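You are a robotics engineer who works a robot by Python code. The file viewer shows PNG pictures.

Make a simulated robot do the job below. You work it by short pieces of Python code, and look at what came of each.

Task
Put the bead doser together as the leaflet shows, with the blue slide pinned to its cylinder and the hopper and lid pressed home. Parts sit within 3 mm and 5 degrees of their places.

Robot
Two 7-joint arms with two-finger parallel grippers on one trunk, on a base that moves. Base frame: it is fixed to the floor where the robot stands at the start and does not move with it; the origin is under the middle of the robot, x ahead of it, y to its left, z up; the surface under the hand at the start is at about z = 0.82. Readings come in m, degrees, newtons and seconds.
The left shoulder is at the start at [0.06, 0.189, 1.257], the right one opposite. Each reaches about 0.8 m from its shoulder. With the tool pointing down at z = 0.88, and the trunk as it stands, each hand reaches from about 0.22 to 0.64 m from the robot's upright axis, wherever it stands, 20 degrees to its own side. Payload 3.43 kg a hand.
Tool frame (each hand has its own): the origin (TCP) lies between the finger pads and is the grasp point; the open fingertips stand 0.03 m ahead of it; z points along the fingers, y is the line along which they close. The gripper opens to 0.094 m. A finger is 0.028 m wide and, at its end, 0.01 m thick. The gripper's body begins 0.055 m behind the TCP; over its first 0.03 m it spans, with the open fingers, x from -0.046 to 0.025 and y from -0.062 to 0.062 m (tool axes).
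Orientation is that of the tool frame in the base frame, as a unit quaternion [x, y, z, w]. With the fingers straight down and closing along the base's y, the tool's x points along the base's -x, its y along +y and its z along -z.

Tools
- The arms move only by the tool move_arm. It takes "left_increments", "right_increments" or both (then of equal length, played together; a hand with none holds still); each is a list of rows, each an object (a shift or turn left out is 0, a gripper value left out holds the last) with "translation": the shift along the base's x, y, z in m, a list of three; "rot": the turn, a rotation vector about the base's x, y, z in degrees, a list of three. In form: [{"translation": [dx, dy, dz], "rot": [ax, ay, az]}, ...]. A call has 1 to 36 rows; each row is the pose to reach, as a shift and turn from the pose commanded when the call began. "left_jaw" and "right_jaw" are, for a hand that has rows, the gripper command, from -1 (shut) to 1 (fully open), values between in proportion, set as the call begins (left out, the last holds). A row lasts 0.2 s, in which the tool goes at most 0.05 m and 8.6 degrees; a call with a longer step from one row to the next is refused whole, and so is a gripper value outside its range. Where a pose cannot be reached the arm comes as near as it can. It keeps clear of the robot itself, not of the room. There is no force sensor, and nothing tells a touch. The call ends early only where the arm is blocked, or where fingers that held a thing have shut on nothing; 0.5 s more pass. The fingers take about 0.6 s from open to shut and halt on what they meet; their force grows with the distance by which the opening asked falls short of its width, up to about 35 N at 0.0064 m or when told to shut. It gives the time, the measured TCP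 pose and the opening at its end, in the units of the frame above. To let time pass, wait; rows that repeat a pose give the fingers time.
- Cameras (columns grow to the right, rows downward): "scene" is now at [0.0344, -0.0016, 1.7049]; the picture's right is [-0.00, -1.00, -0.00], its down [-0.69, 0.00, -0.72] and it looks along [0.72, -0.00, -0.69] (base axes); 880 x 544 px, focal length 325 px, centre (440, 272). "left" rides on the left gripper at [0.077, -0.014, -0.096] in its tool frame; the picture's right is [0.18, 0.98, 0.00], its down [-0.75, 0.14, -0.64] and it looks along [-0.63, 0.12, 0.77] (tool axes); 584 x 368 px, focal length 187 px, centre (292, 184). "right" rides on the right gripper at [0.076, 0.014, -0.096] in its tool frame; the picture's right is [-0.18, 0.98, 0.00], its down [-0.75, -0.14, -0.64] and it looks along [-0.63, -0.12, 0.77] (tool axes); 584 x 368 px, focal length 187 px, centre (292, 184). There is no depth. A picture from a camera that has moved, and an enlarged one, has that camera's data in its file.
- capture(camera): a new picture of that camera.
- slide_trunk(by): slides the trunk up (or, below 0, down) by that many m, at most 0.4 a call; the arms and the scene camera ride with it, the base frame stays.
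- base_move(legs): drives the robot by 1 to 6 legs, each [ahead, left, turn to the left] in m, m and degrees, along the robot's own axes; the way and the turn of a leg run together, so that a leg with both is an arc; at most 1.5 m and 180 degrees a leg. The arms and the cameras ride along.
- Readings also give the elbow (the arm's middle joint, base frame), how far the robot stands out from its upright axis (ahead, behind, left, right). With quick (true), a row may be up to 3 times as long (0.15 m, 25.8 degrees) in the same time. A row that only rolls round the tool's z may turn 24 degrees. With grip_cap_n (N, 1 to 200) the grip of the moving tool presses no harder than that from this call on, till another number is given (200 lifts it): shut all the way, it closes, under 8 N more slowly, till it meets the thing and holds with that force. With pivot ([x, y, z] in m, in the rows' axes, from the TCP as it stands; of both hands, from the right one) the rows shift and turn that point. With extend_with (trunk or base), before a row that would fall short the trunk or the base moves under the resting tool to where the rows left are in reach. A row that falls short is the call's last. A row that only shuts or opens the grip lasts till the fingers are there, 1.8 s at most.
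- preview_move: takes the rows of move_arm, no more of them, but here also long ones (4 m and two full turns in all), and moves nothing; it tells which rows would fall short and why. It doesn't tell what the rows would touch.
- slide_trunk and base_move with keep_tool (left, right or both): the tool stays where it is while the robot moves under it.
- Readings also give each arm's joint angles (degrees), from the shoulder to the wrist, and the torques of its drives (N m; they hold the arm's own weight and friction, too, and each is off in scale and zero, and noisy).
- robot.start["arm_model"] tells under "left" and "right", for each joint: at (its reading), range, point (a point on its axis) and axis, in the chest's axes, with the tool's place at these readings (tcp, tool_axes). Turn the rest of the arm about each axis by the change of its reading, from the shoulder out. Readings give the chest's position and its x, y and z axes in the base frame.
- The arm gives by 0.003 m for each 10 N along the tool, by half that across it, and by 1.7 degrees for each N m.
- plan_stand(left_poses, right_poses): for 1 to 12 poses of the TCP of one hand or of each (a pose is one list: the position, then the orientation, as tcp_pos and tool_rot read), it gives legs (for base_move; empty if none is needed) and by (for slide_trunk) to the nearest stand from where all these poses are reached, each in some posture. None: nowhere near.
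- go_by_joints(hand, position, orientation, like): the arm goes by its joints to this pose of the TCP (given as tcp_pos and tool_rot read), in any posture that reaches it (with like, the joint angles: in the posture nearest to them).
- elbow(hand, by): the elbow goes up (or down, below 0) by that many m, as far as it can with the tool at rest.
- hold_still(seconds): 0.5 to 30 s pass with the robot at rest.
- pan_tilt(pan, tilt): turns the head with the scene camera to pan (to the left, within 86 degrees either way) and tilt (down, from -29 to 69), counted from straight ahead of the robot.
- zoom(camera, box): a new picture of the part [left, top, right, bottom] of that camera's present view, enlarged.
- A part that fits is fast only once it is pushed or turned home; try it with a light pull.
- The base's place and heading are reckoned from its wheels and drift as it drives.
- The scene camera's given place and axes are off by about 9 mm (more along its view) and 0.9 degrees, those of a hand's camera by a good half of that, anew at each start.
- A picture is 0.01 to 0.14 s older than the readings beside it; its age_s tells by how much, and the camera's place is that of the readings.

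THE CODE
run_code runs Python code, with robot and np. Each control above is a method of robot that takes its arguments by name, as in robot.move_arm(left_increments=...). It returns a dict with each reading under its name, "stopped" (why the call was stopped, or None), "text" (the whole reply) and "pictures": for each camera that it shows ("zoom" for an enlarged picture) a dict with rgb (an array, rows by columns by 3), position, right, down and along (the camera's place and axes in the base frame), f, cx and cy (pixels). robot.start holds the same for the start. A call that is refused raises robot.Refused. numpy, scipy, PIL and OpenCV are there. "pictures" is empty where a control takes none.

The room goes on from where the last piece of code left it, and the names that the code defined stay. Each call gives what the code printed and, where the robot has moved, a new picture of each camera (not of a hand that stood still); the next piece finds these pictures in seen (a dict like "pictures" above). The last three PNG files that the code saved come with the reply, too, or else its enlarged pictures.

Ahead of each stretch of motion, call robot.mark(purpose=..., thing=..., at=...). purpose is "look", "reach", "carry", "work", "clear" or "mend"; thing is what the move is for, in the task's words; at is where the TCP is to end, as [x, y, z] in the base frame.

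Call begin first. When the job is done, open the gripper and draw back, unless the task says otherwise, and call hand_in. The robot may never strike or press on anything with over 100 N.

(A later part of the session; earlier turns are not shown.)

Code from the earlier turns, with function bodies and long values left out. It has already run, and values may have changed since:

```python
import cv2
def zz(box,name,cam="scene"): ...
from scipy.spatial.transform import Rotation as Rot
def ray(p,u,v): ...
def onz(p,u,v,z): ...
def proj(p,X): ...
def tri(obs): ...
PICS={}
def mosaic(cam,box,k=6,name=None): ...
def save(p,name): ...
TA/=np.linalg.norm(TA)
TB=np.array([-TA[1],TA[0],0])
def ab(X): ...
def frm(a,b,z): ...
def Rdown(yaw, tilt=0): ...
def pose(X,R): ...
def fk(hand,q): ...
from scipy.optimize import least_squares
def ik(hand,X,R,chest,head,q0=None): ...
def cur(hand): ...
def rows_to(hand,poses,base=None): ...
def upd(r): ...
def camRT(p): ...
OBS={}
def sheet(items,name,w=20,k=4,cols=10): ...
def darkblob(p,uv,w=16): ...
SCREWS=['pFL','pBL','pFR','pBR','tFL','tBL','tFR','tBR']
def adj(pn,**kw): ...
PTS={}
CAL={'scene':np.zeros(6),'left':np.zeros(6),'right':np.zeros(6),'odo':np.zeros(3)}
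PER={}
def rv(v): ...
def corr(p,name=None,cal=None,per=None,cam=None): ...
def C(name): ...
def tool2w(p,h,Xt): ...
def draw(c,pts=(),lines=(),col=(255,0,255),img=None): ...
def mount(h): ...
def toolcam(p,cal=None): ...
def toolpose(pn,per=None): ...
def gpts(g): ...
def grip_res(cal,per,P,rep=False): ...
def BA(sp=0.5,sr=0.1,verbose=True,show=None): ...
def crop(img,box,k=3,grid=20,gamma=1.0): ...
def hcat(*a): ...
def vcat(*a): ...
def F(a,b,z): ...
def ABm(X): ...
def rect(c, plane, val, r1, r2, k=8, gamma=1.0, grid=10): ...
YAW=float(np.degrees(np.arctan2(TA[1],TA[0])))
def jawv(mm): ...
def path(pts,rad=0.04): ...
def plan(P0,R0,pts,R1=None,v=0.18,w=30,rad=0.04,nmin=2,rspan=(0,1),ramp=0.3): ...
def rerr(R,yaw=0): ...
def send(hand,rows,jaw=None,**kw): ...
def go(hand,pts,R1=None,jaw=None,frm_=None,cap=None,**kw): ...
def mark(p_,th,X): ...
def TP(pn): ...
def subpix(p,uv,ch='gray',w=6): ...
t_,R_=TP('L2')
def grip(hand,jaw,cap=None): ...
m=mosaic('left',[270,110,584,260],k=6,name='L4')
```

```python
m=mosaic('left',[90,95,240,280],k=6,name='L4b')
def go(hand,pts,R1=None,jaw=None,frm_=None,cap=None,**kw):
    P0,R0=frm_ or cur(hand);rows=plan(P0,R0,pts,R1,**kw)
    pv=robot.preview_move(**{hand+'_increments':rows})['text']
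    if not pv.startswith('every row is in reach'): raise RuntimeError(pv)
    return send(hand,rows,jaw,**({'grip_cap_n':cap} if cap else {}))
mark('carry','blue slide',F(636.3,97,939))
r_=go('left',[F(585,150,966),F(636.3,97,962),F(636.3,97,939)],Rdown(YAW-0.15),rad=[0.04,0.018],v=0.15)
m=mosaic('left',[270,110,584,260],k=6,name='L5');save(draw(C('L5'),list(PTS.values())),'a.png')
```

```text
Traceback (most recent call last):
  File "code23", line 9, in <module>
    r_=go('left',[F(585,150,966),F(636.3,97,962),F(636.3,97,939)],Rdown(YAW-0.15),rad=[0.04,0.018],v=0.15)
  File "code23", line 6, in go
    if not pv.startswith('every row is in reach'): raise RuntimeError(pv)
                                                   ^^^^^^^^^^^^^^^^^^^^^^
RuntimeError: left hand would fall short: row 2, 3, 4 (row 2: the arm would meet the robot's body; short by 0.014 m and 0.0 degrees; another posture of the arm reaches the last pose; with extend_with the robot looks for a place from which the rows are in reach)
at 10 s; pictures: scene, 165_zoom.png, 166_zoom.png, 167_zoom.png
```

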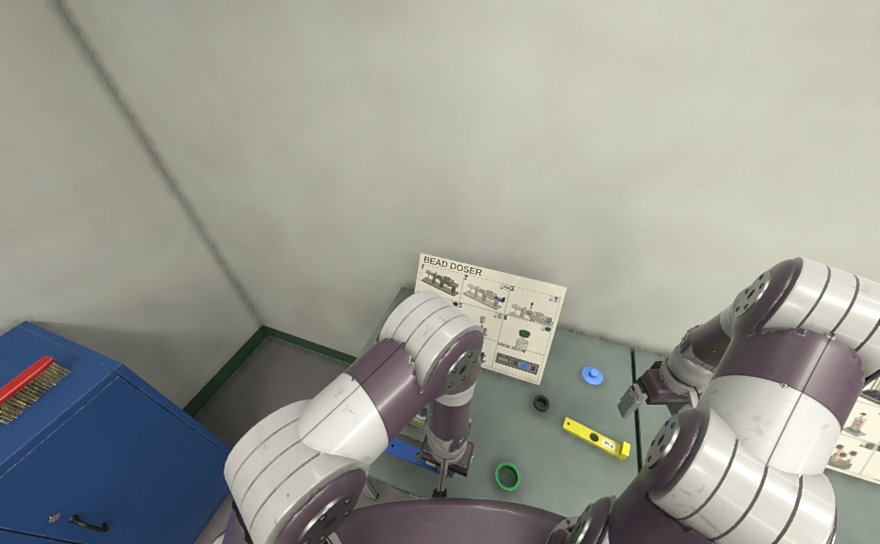

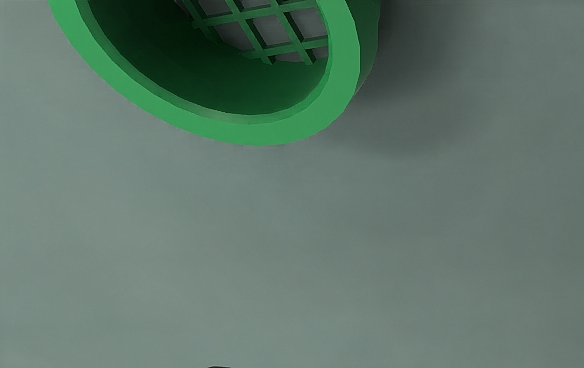

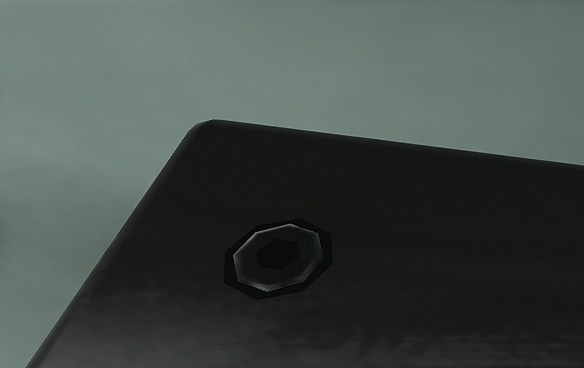

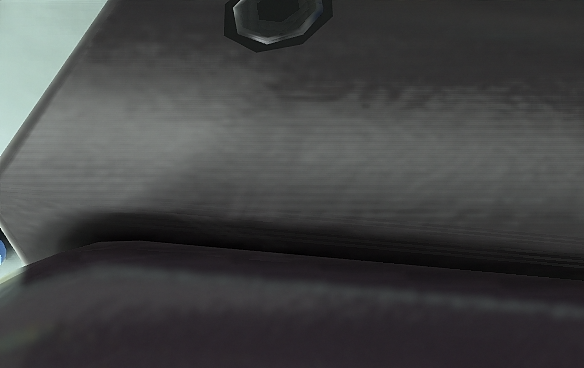

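```python
def pv(hand,pts,R1=None,**kw):
    P0,R0=cur(hand);rows=plan(P0,R0,pts,R1,**kw)
    t=robot.preview_move(**{hand+'_increments':rows})['text']
    print([ABm(p_).tolist() for p_ in pts],len(rows),t[:260]);return rows
for pts in ([F(590,218,945)],[F(590,218,945),F(590,97,945)],[F(590,218,965),F(636,97,962)],[F(636,218,975),F(636,97,975),F(636,97,935)],[F(636,218,935),F(636,97,935)],[F(538,218,975)],[F(590,150,945)]):
    pv('left',pts,Rdown(YAW-0.15),v=0.1)
```

```text
[[590.0, 218.0, 945.0]] 4 every row is in reach
[[590.0, 218.0, 945.0], [590.0, 97.0, 945.0]] 12 every row is in reach
[[590.0, 218.0, 965.0], [636.0, 97.0, 962.0]] 13 every row is in reach
[[636.0, 218.0, 975.0], [636.0, 97.0, 975.0], [636.0, 97.0, 935.0]] 17 every row is in reach
[[636.0, 218.0, 935.0], [636.0, 97.0, 935.0]] 15 every row is in reach
[[538.0, 218.0, 975.0]] 3 left hand would fall short: row 1, 2, 3 (row 1: the arm would meet the robot's body; short by 0.008 m and 0.0 degrees; the last pose is in reach with the trunk moved by 0.05 m; with extend_with the robot looks for a place from which the rows are in reach)
[[590.0, 150.0, 945.0]] 7 every row is in reach
at 10 s; pictures: scene
```

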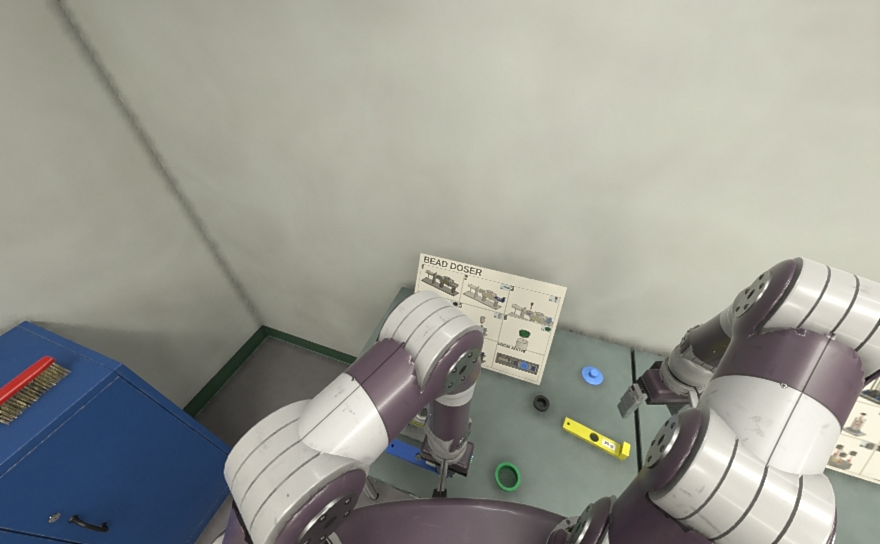

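```python
mark('carry','blue slide',F(636.3,97,939))
r_=go('left',[F(578,195,953),F(592,110,963),F(636.3,97,960),F(636.3,97,939)],Rdown(YAW-0.15),rad=[0.035,0.03,0.018],v=0.15)
m=mosaic('left',[270,110,584,260],k=6,name='L5');save(draw(C('L5'),list(PTS.values())),'a.png')
```

```text
t 12.4 n 9 stopped None tcp [637.5  98.6 938.1] rot [-0.07 -0.15 -0.08] gap 0.014 
  q [-55.2, 49.9, 19.1, 88.2, -0.2, 22.6, 34.6] tq [0.14, -15.58, -7.16, -2.5, -0.03, -0.13, -0.06] trunk [-0.829, 0.161]
["left joints allow a turn about the tool's z of: [200.0, -130.0]"]
at 12 s; pictures: scene, left, a.png
```

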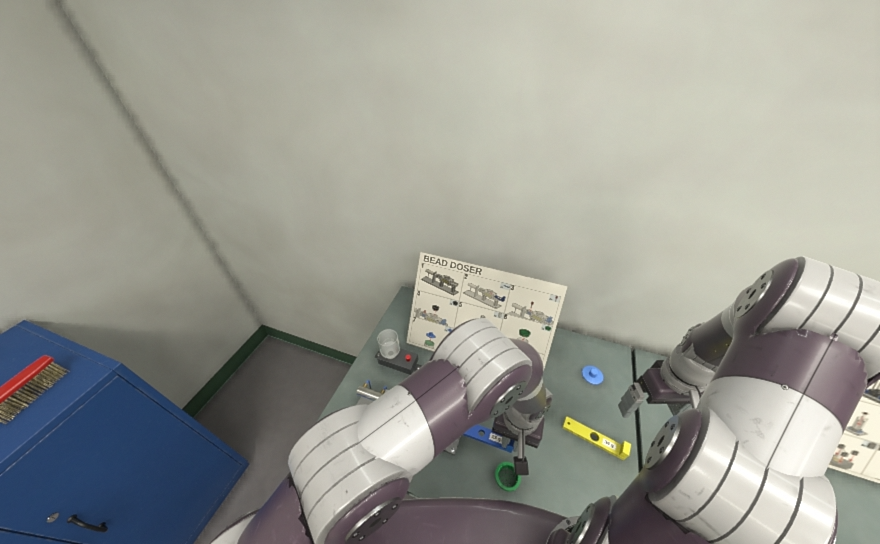

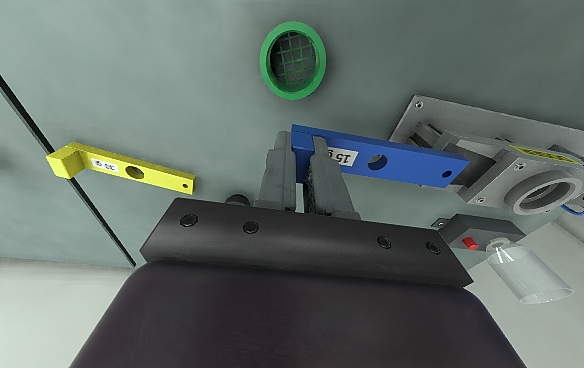

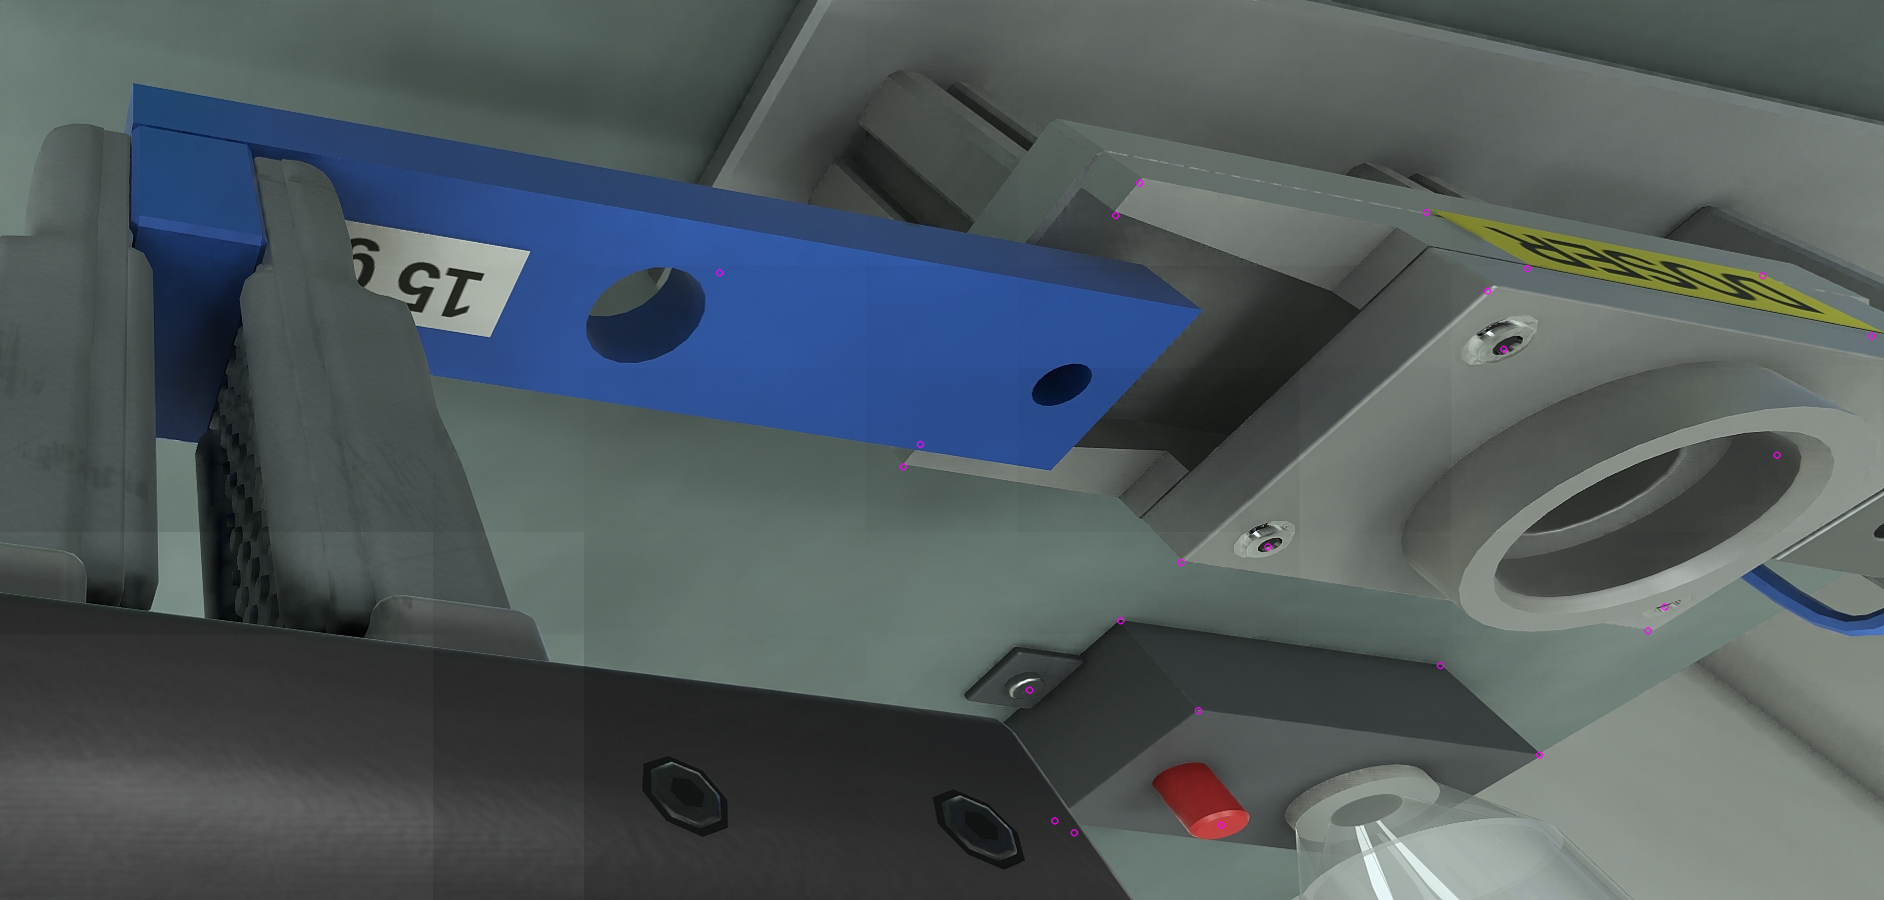

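```python
m=mosaic('left',[0,0,584,310],k=6,name='L5')
o=np.array([1620,660.])
ob=dict(fFo=(1142,179),fFi=(1118,212),fBo=(903,465),cFR=(1495,285),cBR=(1181,561),dBR=(1431,210),dTR=(1534,264),dBL=(1770,273),dTL=(1880,331),hFRb=(1120,620),hFRt=(1198,711),hFLb=(1441,665),hFLt=(1541,755),pin=(1220,825))
OBS['L5']={n:tuple(np.array(uv)+o) for n,uv in ob.items()}
for n,uv in dict(tFR=np.array((1509,345))+o,tBR=np.array((1269,545))+o,pFR=(419.5*6,104.5*6),ys=(185*6,185.5*6)).items(): OBS['L5'][n]=darkblob(m,uv,w=22)
OBS['L4']=dict(pFL=darkblob(PICS['L4'],(1208,475)),dBL=(703,576),dTL=(734,637),cFL=(824,686))
Ps=BA(sp=0.8,sr=0.1)
sheet([(pn,n,uv) for pn in('L5','L4') for n,uv in OBS[pn].items()],'a.png',cols=8)
for n in PTS: print(n,ABm(PTS[n]),end='; ')
t_,R_=TP('L5');print('\ntool',ABm(t_),rerr(R_))
SL=dict(nbr=(-15.05,-7.5,0),nbt=(-15.05,142.5,0),ntt=(-15.05,142.5,12),ftt=(15.05,142.5,12),hs=(0,132.5,12),hb=(0,67.5,12),l4=(-7,47.7,12),l1=(7.05,47.6,12))
SLuv=dict(nbr=(133,84),nbt=(1144,265),ntt=(1201,310),ftt=(1051,470),hs=(1062,385),hb=(646,316.5),l4=(530,251),l1=(490,337))
MAB=np.array([TA,TB,[0,0,1]]).T
def pnp(c,X,uv,x0):
    X=np.array(X,float);uv=np.array(uv,float)
    W=lambda x,X:(X@rv(np.radians(x[3:])).T+x[:3])
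    s_=least_squares(lambda x:(proj(c,W(x,X)@MAB.T*1e-3)-uv).ravel(),np.array(x0,float))
    print('pose',np.round(s_.x,2),'+-',np.round(np.sqrt(np.diag(np.linalg.inv(s_.jac.T@s_.jac))),2),'res',np.round(s_.fun,1))
    return s_.x,(lambda X:W(s_.x,np.array(X,float)))
x,W=pnp(C('L5'),list(SL.values()),np.array(list(SLuv.values()))+o,[637,98,894,0,0,0]);print(W([[0,142.5,0],[0,0,0]]))
x,W=pnp(C('L2'),[SL[k] for k in('nbr','nbt','ntt','ftt','hs','hb','l4')],[(1758,62),(2587,215),(2627,244),(2521,393),(2521,313.5),(2174.5,253.5),OBS['L2']['lab4']],[527,402,819,0,0,0])
save(vcat(rect(C('L5'),'b',265.6,(600,675),(880,920),k=14,grid=5,gamma=0.7),rect(C('L5'),'b',225.4,(600,675),(875,905),k=14,grid=5,gamma=0.7)),'b.png')
```

```text
S0 rms 0.42 [ 0.11 -0.04 -0.02  0.02  0.01 -0.  ] {}
S1 rms 0.34 [ 0.02  0.14  0.14 -0.01 -0.01 -0.01] {}
L0 rms 0.48 [-0.41  0.12  0.02 -0.07  0.07 -0.03] {}
L1 rms 0.41 [-0.42  0.2  -0.22 -0.02  0.02  0.04] {}
R1 rms 0.42 [-0.29  0.27  0.09  0.03 -0.01 -0.  ] {}
R0 rms 0.51 [ 0.3  -0.14  0.71  0.04 -0.1  -0.02] {}
L2 rms 0.33 [ 0.34  0.05 -0.18  0.04 -0.04 -0.06] {}
L5 rms 0.35 [ 0.89  0.22 -0.02  0.02 -0.01  0.04] {}
L4 rms 0.74 [-0.54 -0.81 -0.53  0.01  0.03 -0.03] {}
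scene [-3.88 -5.61 -2.95  0.23  0.04  0.53] +- [1.33 1.54 1.49 0.11 0.1  0.09]
left [-4.32  4.86  1.09 -0.1  -0.4   0.03] +- [0.15 0.47 1.05 0.09 0.06 0.05]
right [ 1.68  5.51 -0.1  -0.29 -0.79  0.19] +- [0.15 0.48 1.05 0.1  0.07 0.05]
odo [-0.62 -6.19  0.62] +- [0.93 1.14 0.08]
g [ 24.08 -63.65  39.25  21.54  13.76  47.81  30.27] +- [0.45 0.97 0.17 0.1  0.14 0.32 0.58]
pFL [605.9 501.2 829.7]; pBL [668.1 501.2 829.8]; pFR [605.1 224.6 829.8]; pBR [667.  224.3 829.8]; tFL [617.6 347.6 914.2]; tBL [655.5 347.4 914.3]; tFR [617.3 273.6 914.3]; tBR [655.3 273.4 914.2]; clev [636.9 375.4 908.8]; pin [786.6 423.6 867.2]; hFRt [759.1 404.9 851.7]; hBRt [814.  404.8 851.8]; hFRb [758.9 404.9 820.2]; hFLb [759.2 514.1 820.2]; hsR [786.2 392.3 826.1]; bs [527.2 534.6 831.8]; bb [527.4 469.9 831.8]; ys [767.7 -41.7 831.8]; lid [937.  -97.6 846. ]; lBL [854.9 462.9 825.4]; lBR [854.4  43.3 825.8]; cBL [662.3 355.  912.4]; cBR [662.3 265.6 912.4]; cFR [610.5 265.9 912.4]; cFL [610.9 355.4 912.4]; lab1 [534.8 449.6 831.8]; lab2 [534.7 420.  831.9]; lab3 [520.6 420.1 831.8]; lab4 [520.6 450.  831.8]; hFLt [759.2 514.  851.8]; yb [ 755.3 -105.4  831.8]; fFo [610.2 225.6 897.7]; fFi [615.  225.6 898.1]; fBi [657.4 225.3 897.7]; fBo [662.2 225.3 897.9]; dTL [610.2 340.6 903.3]; dTR [609.7 280.9 903.8]; dBR [609.9 280.8 888.1]; dBL [609.6 340.5 888.5]; 
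tool [637.3  97.3 938.9] [ 0.08 -0.18  0.03]
pose [638.34  97.3  894.22  -0.05  -0.15  -0.02] +- [0.22 0.16 0.43 0.15 0.32 0.08] res [ 0.4  0.2 -1.  -0.6  1.8 -0.3 -0.4  0.7 -0.5 -0.  -1.1  0.5  0.8 -0.1 -0.2 -0.2]
[[638.3922 239.8032 894.0954]
 [638.339   97.3033 894.2242]]
pose [528.01 402.65 819.27  -0.09  -0.59   0.17] +- [0.26 0.2  0.71 0.25 0.46 0.1 ] res [-0.1  0.4 -0.  -0.   0.5  0.2 -0.1  0.1 -0.4 -0.2 -0.3  0.2  0.5 -0.7]
at 12 s; pictures: a.png, b.png
```

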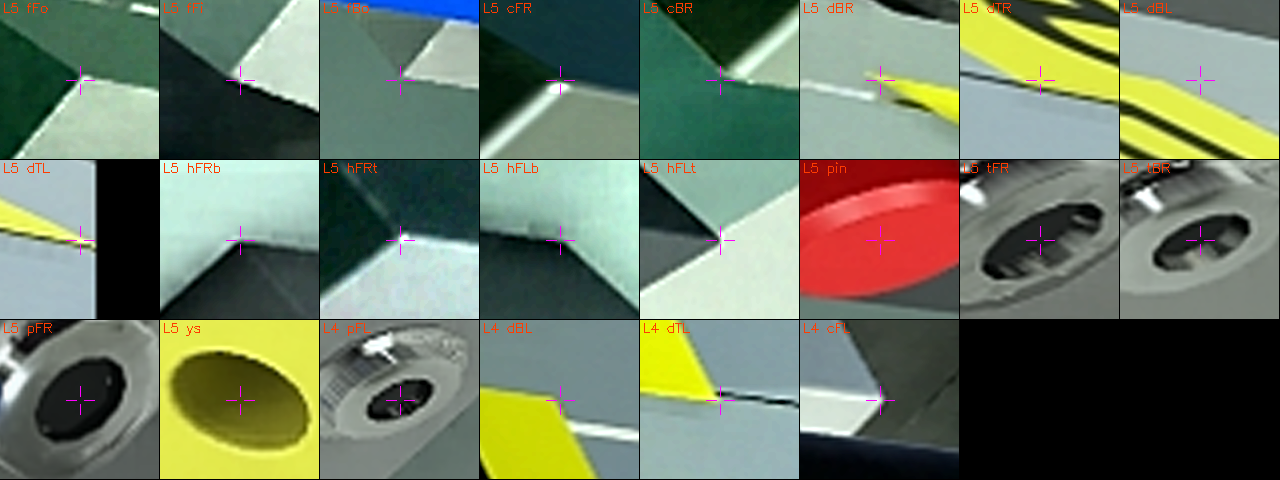

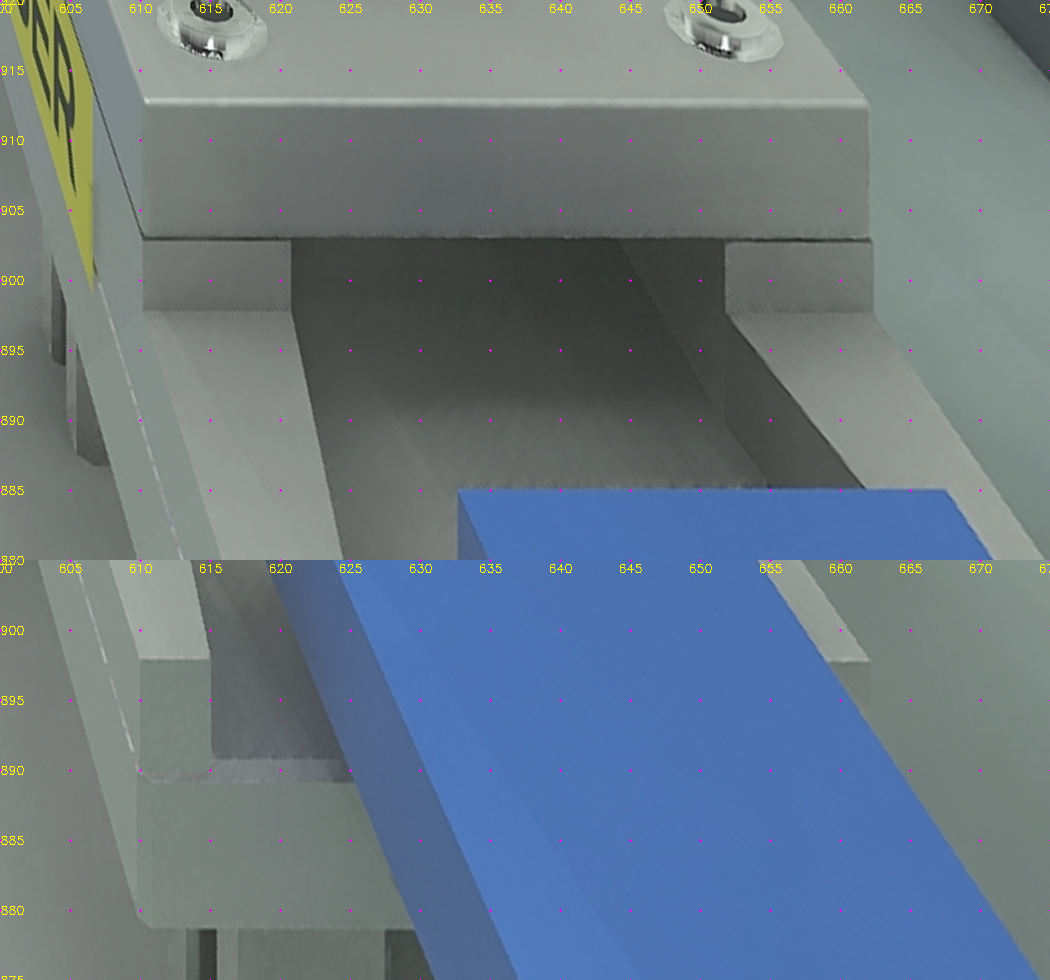

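```python
def rel(hand,pts,rot=(0,0,0),**kw):
    P0,R0=cur(hand)
    return go(hand,[P0+F(*p_) for p_ in pts],Rot.from_rotvec(MAB@np.array(rot,float),degrees=True)*R0,**kw)
mark('work','blue slide',F(635.5,243,934.3))
r_=rel('left',[(-2.1,8,-4.6),(-2.1,31,-4.6)],rot=(0,0.15,-0.15),v=0.04,rad=0.004)
m=mosaic('left',[270,90,584,260],k=6,name='L6');save(draw(C('L6'),list(PTS.values())),'a.png')
```

```text
t 13.9 n 6 stopped None tcp [634.7 126.9 933.4] rot [ 0.29 -0.13 -0.18] gap 0.014 
  q [-52.1, 48.1, 21.1, 91.4, -0.9, 19.3, 32.0] tq [0.04, -13.71, -6.32, -2.15, -0.02, 0.01, 0.1] trunk [-0.829, 0.161]
["left joints allow a turn about the tool's z of: [200.0, -140.0]"]
at 14 s; pictures: scene, left, a.png
```

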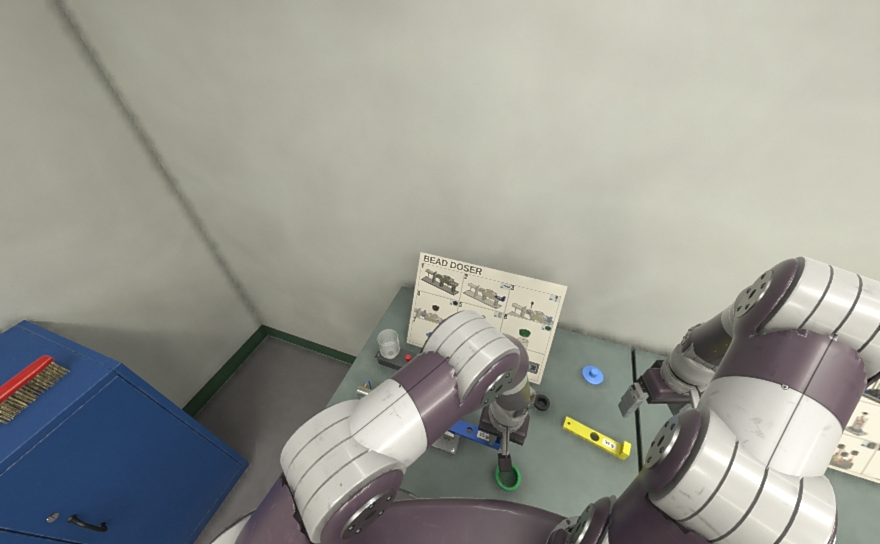

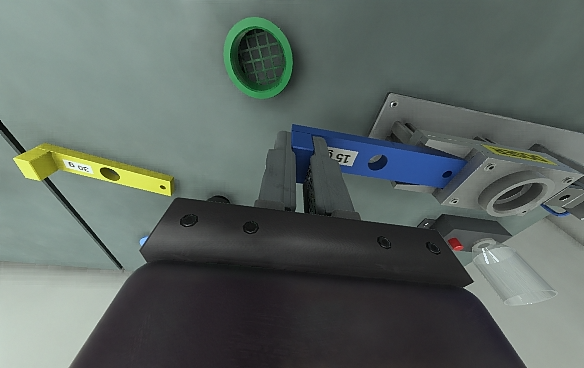

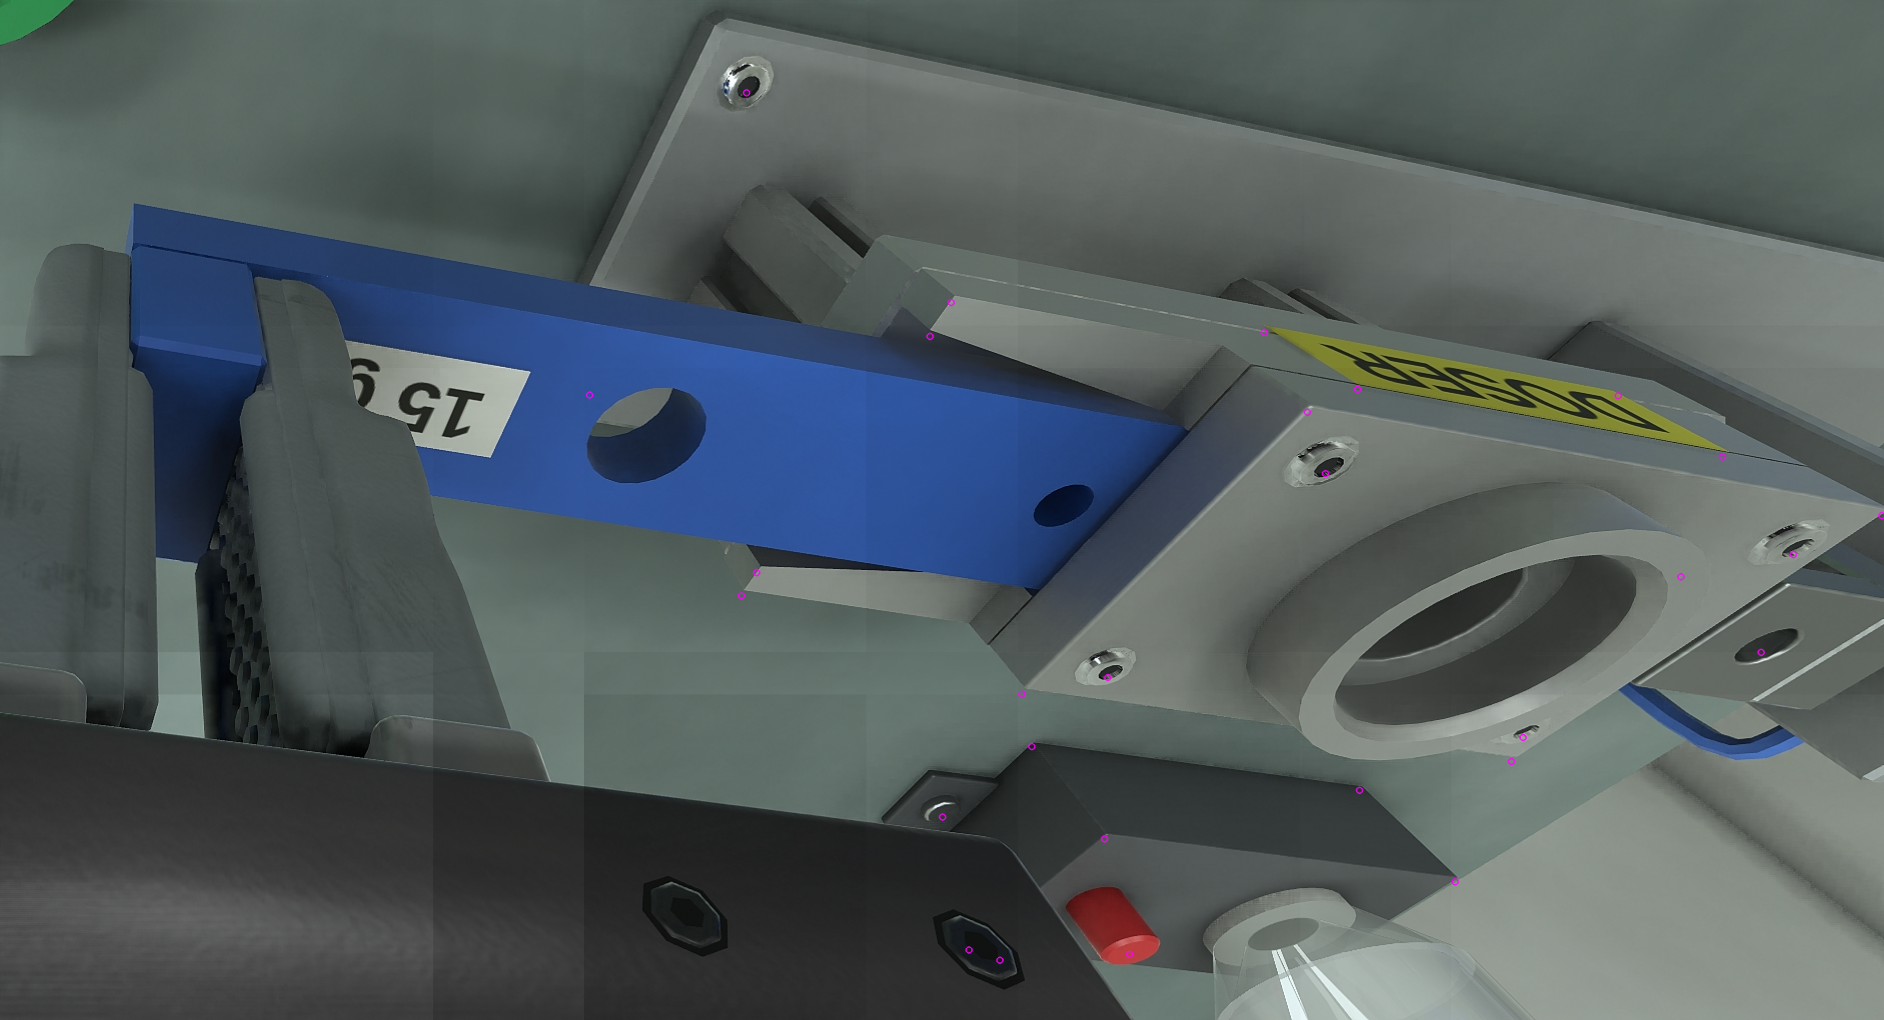

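```python
def loc(pn,ob,sp=1.0,sr=0.12):
    p=PICS[pn];ob={n:(darkblob(p,uv,w=26 if pn[0]!='S' else 16) if n in SCREWS else uv) for n,uv in ob.items()};OBS[pn]=ob
    X=np.array([PTS[n] for n in ob]);uv=np.array(list(ob.values()))
    f=lambda x:np.r_[(proj(corr(p,pn,CAL,{pn:x}),X)-uv).ravel(),x/([sp]*3+[sr]*3)]
    s_=least_squares(f,np.zeros(6),loss='soft_l1',f_scale=2);PER[pn]=s_.x
    print(pn,np.round(s_.x,2),dict(zip(ob,np.round(s_.fun[:-6].reshape(-1,2),1).tolist())))
    if pn[0]!='S': t_,R_=TP(pn);print('tool',ABm(t_),rerr(R_))
loc('L6',dict(pFR=(749,88),tFR=(1329,467),tBR=(1111,672),fFo=(954,296),fFi=(932,330),fBi=(760,567),fBo=(745,590),cFR=(1312,405),cBR=(1025,688),clev=(1767,646),hFRb=(1032,743),hFRt=(1105,833),hFLt=(1458,876),pin=(1131,949)))
save(rect(C('L0'),'a',625.9,(350,410),(875,915),k=16,grid=5),'a.png')
save(hcat(rect(C('S1'),'z',908.8,(355,405),(615,660),k=14,grid=5),rect(C('L0'),'z',908.8,(355,405),(615,660),k=14,grid=5)),'b.png')
save(rect(C('L6'),'z',902.1,(180,280),(610,665),k=12,grid=5),'c.png')
```

```text
L6 [ 0.26 -0.37  0.07 -0.03 -0.12 -0.07] {'pFR': [0.0, -0.7], 'tFR': [0.3, -0.4], 'tBR': [0.6, -0.1], 'fFo': [0.5, -0.2], 'fFi': [1.2, -0.2], 'fBi': [-0.9, 0.2], 'fBo': [-1.2, 0.6], 'cFR': [-0.4, 0.2], 'cBR': [-0.4, 0.6], 'clev': [-1.7, -0.4], 'hFRb': [1.6, -1.2], 'hFRt': [1.5, 1.0], 'hFLt': [-0.8, 0.5], 'pin': [0.5, 0.5]}
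tool [634.4 126.1 933.8] [ 0.37 -0.24 -0.15]
at 14 s; pictures: a.png, b.png, c.png
```

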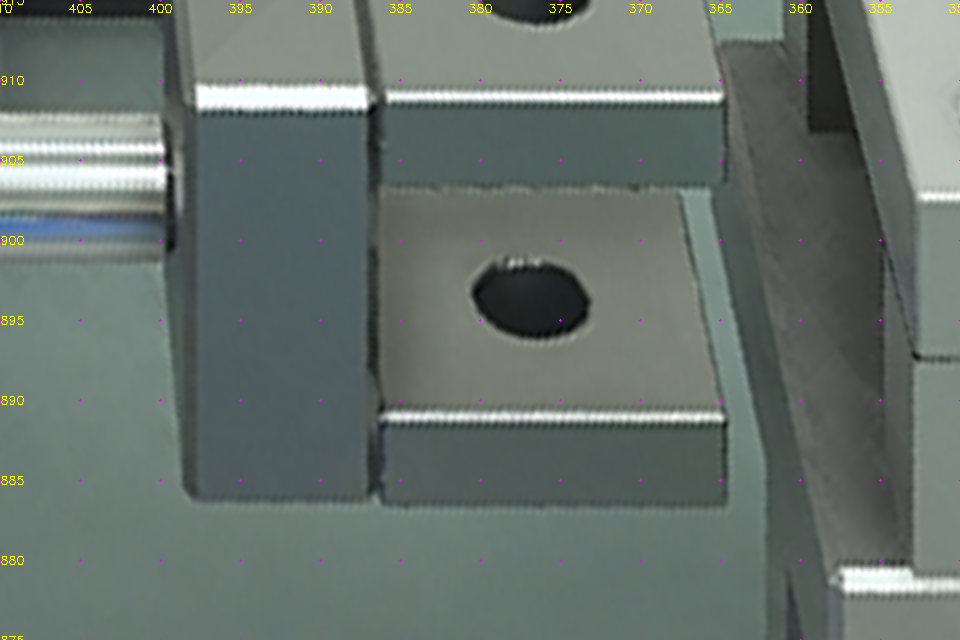

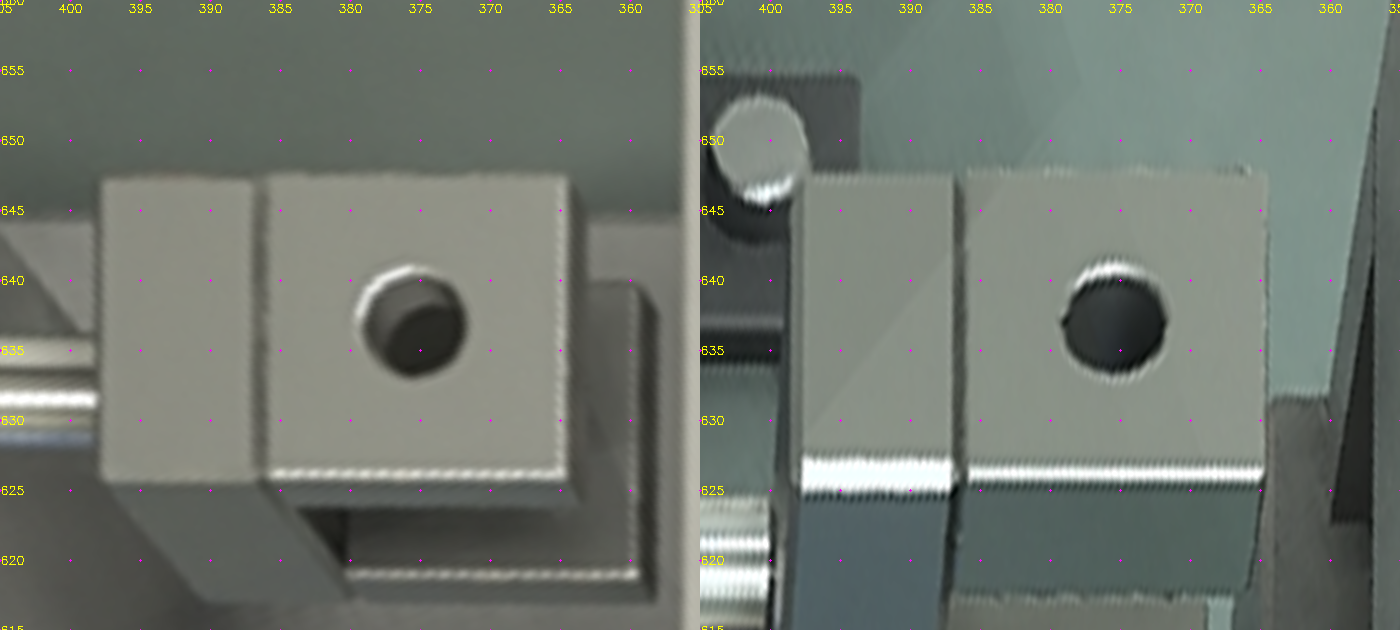

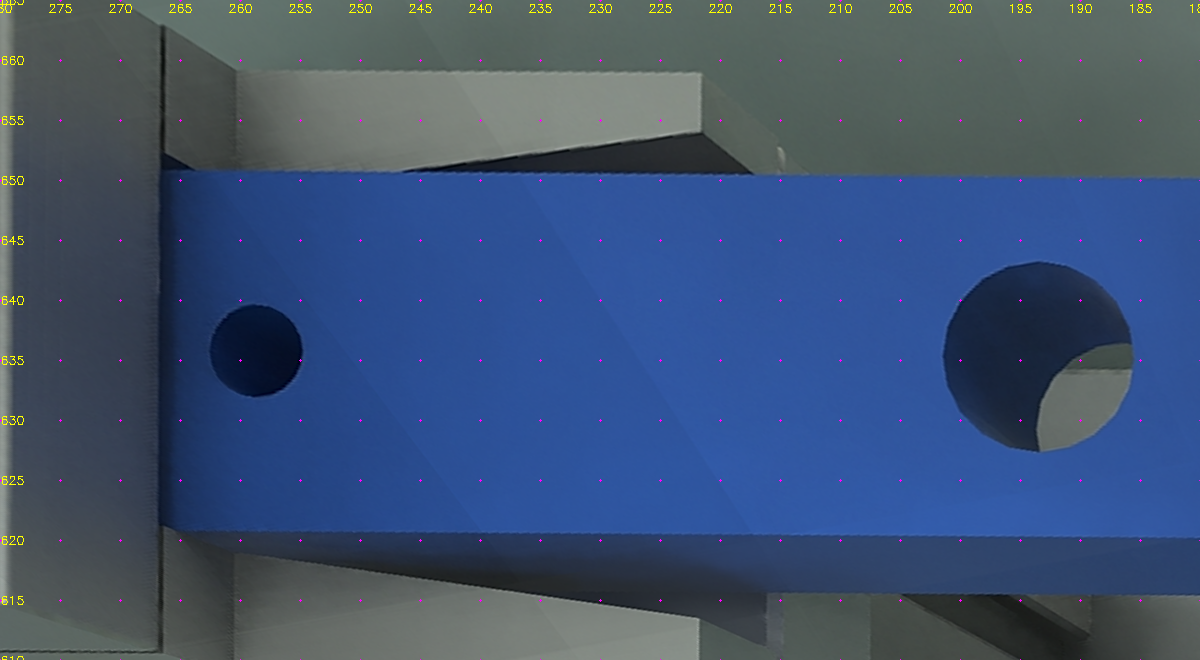

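```python
r_=rel('left',[(0.7,15,0.3),(1.2,116.3,0.3)],rot=(-0.2,0.1,0.15),v=0.06,rad=0.01)
m=mosaic('left',[230,80,520,260],k=6,name='L7');save(draw(C('L7'),list(PTS.values())),'a.png')
```

```text
t 17.0 n 14 stopped None tcp [636.4 242.7 933.8] rot [-0.04  0.11 -0.18] gap 0.014 
  q [-35.7, 42.4, 25.8, 99.8, 0.7, 12.0, 14.2] tq [0.79, -12.17, -6.23, -2.0, -0.19, -0.17, 0.08] trunk [-0.829, 0.161]
["left joints allow a turn about the tool's z of: [180.0, -160.0]"]
at 17 s; pictures: scene, left, a.png
```

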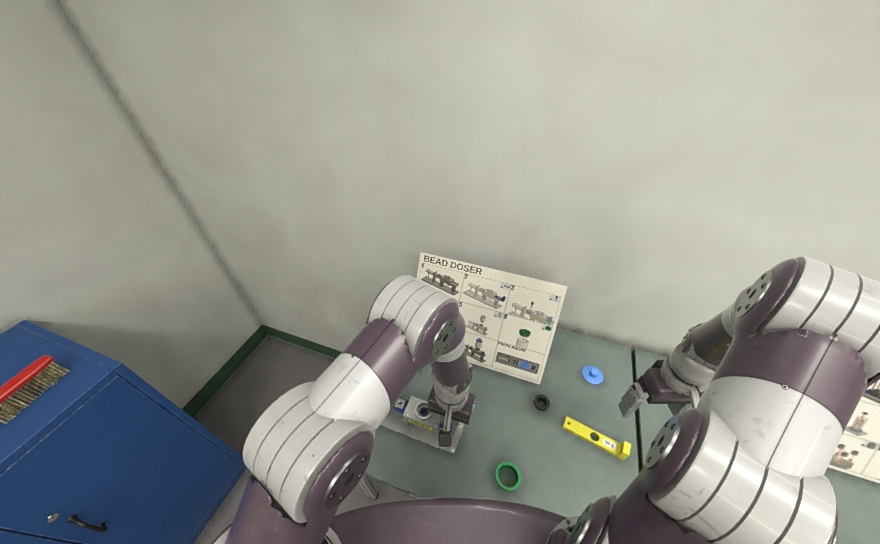

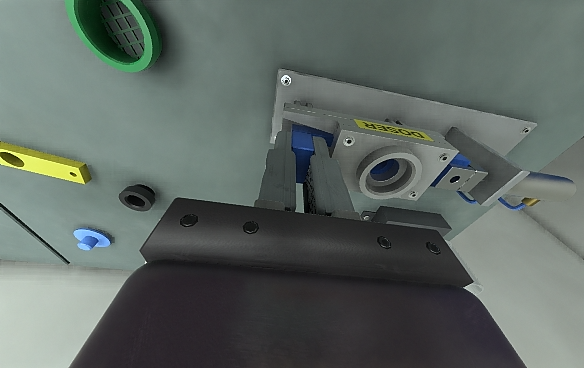

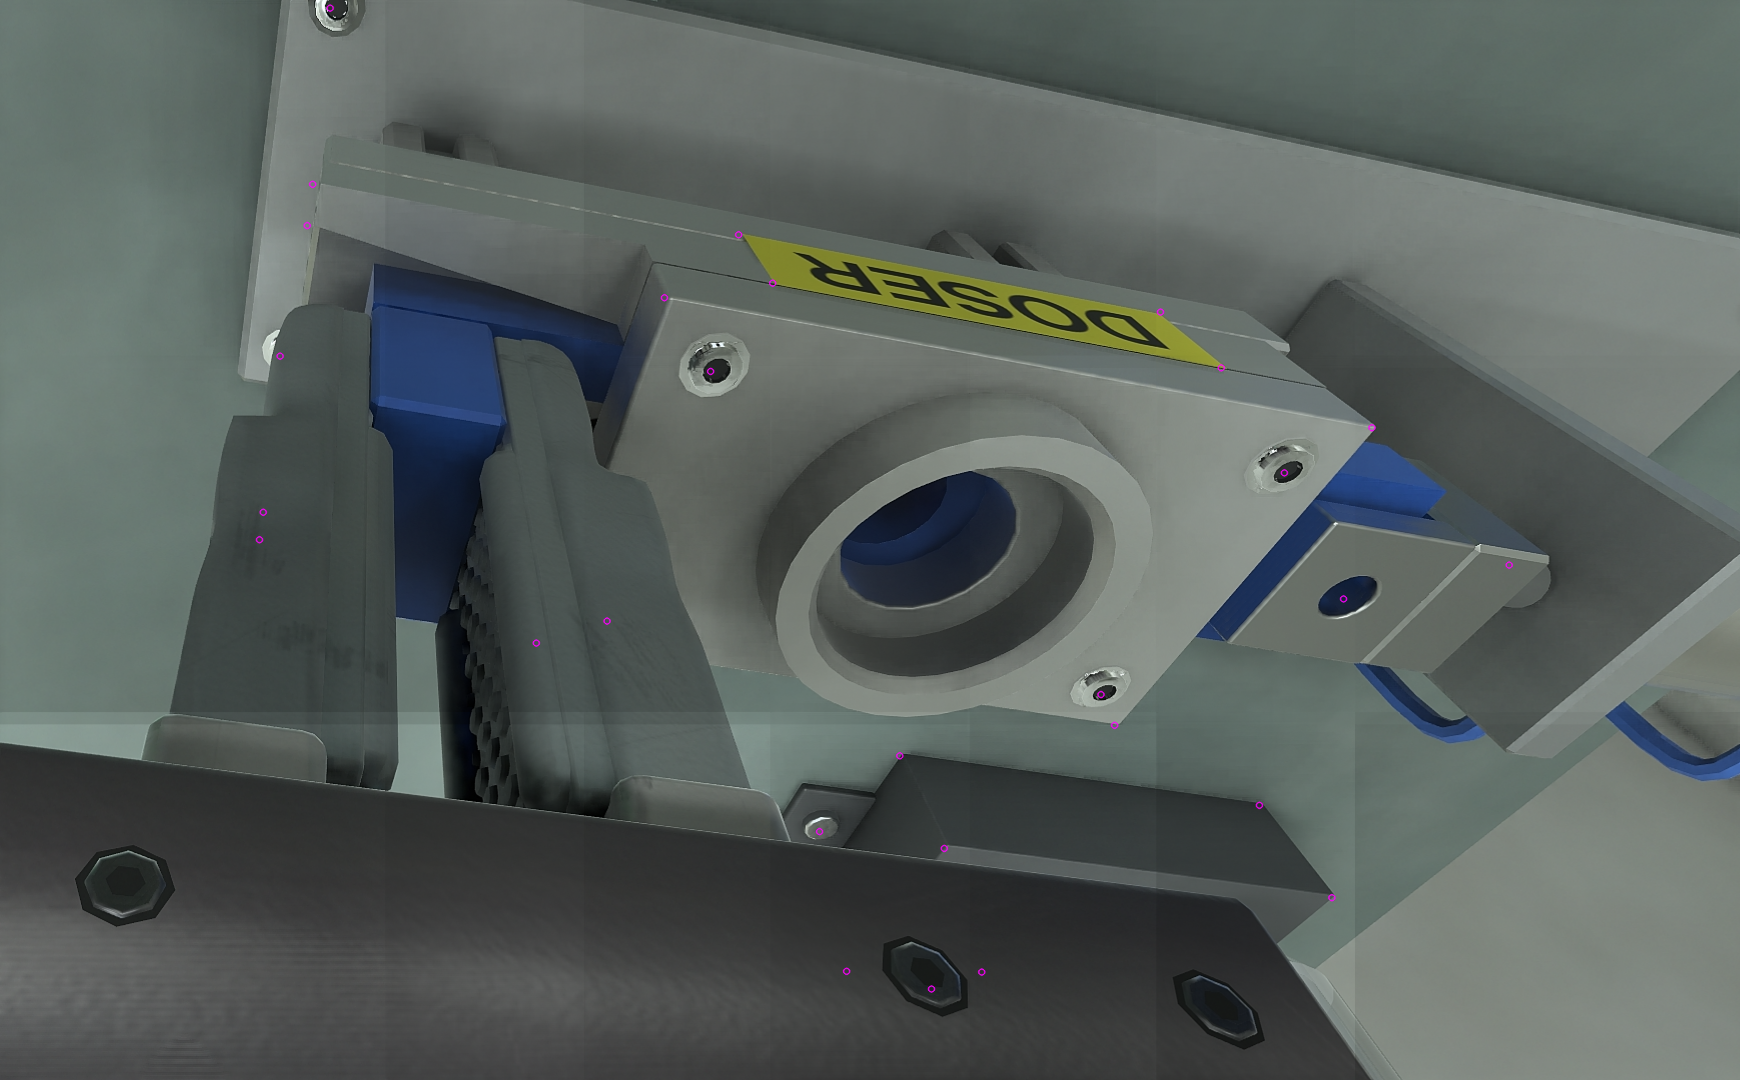

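```python
loc('L7',dict(tFR=(716,370),tFL=(1288,471),tBL=(1104,692),cFR=(669,296),cFL=(1376,425),cBL=(1118,724),clev=(1347.5,597),dBR=(743,235),dTR=(777,283),dBL=(1164,311),dTL=(1224,367),hFRb=(902,753),hFRt=(946,845),hFLt=(1334,895),fFo=(319,183),fFi=(314,226)))
save(hcat(rect(C('L7'),'z',902.1,(350,395),(610,660),k=14,grid=5),rect(C('L7'),'z',908.8,(350,395),(610,660),k=14,grid=5)),'a.png')
save(rect(C('L7'),'a',621.3,(225,270),(880,935),k=14,grid=5),'b.png')
m=mosaic('left',[55,0,175,255],k=6,name='L7b');PER['L7b']=PER['L7']
m=mosaic('scene',[315,320,640,500],name='S7');save(crop(m['rgb'],(440,440,800,680),4),'c.png')
```

```text
L7 [-0.62 -0.41  0.28 -0.05 -0.09 -0.04] {'tFR': [-0.8, -0.3], 'tFL': [-0.2, -0.6], 'tBL': [-0.2, -0.2], 'cFR': [1.0, 1.3], 'cFL': [-0.5, 1.3], 'cBL': [-0.1, -0.8], 'clev': [-0.8, -0.0], 'dBR': [0.3, -0.9], 'dTR': [0.6, -0.6], 'dBL': [0.2, -0.2], 'dTL': [1.0, -0.4], 'hFRb': [0.2, 0.7], 'hFRt': [0.8, 1.1], 'hFLt': [-0.3, 0.1], 'fFo': [-0.3, 1.2], 'fFi': [-0.7, -0.7]}
tool [636.1 241.7 934.1] [ 0.02  0.   -0.12]
at 17 s; pictures: a.png, b.png, c.png
```

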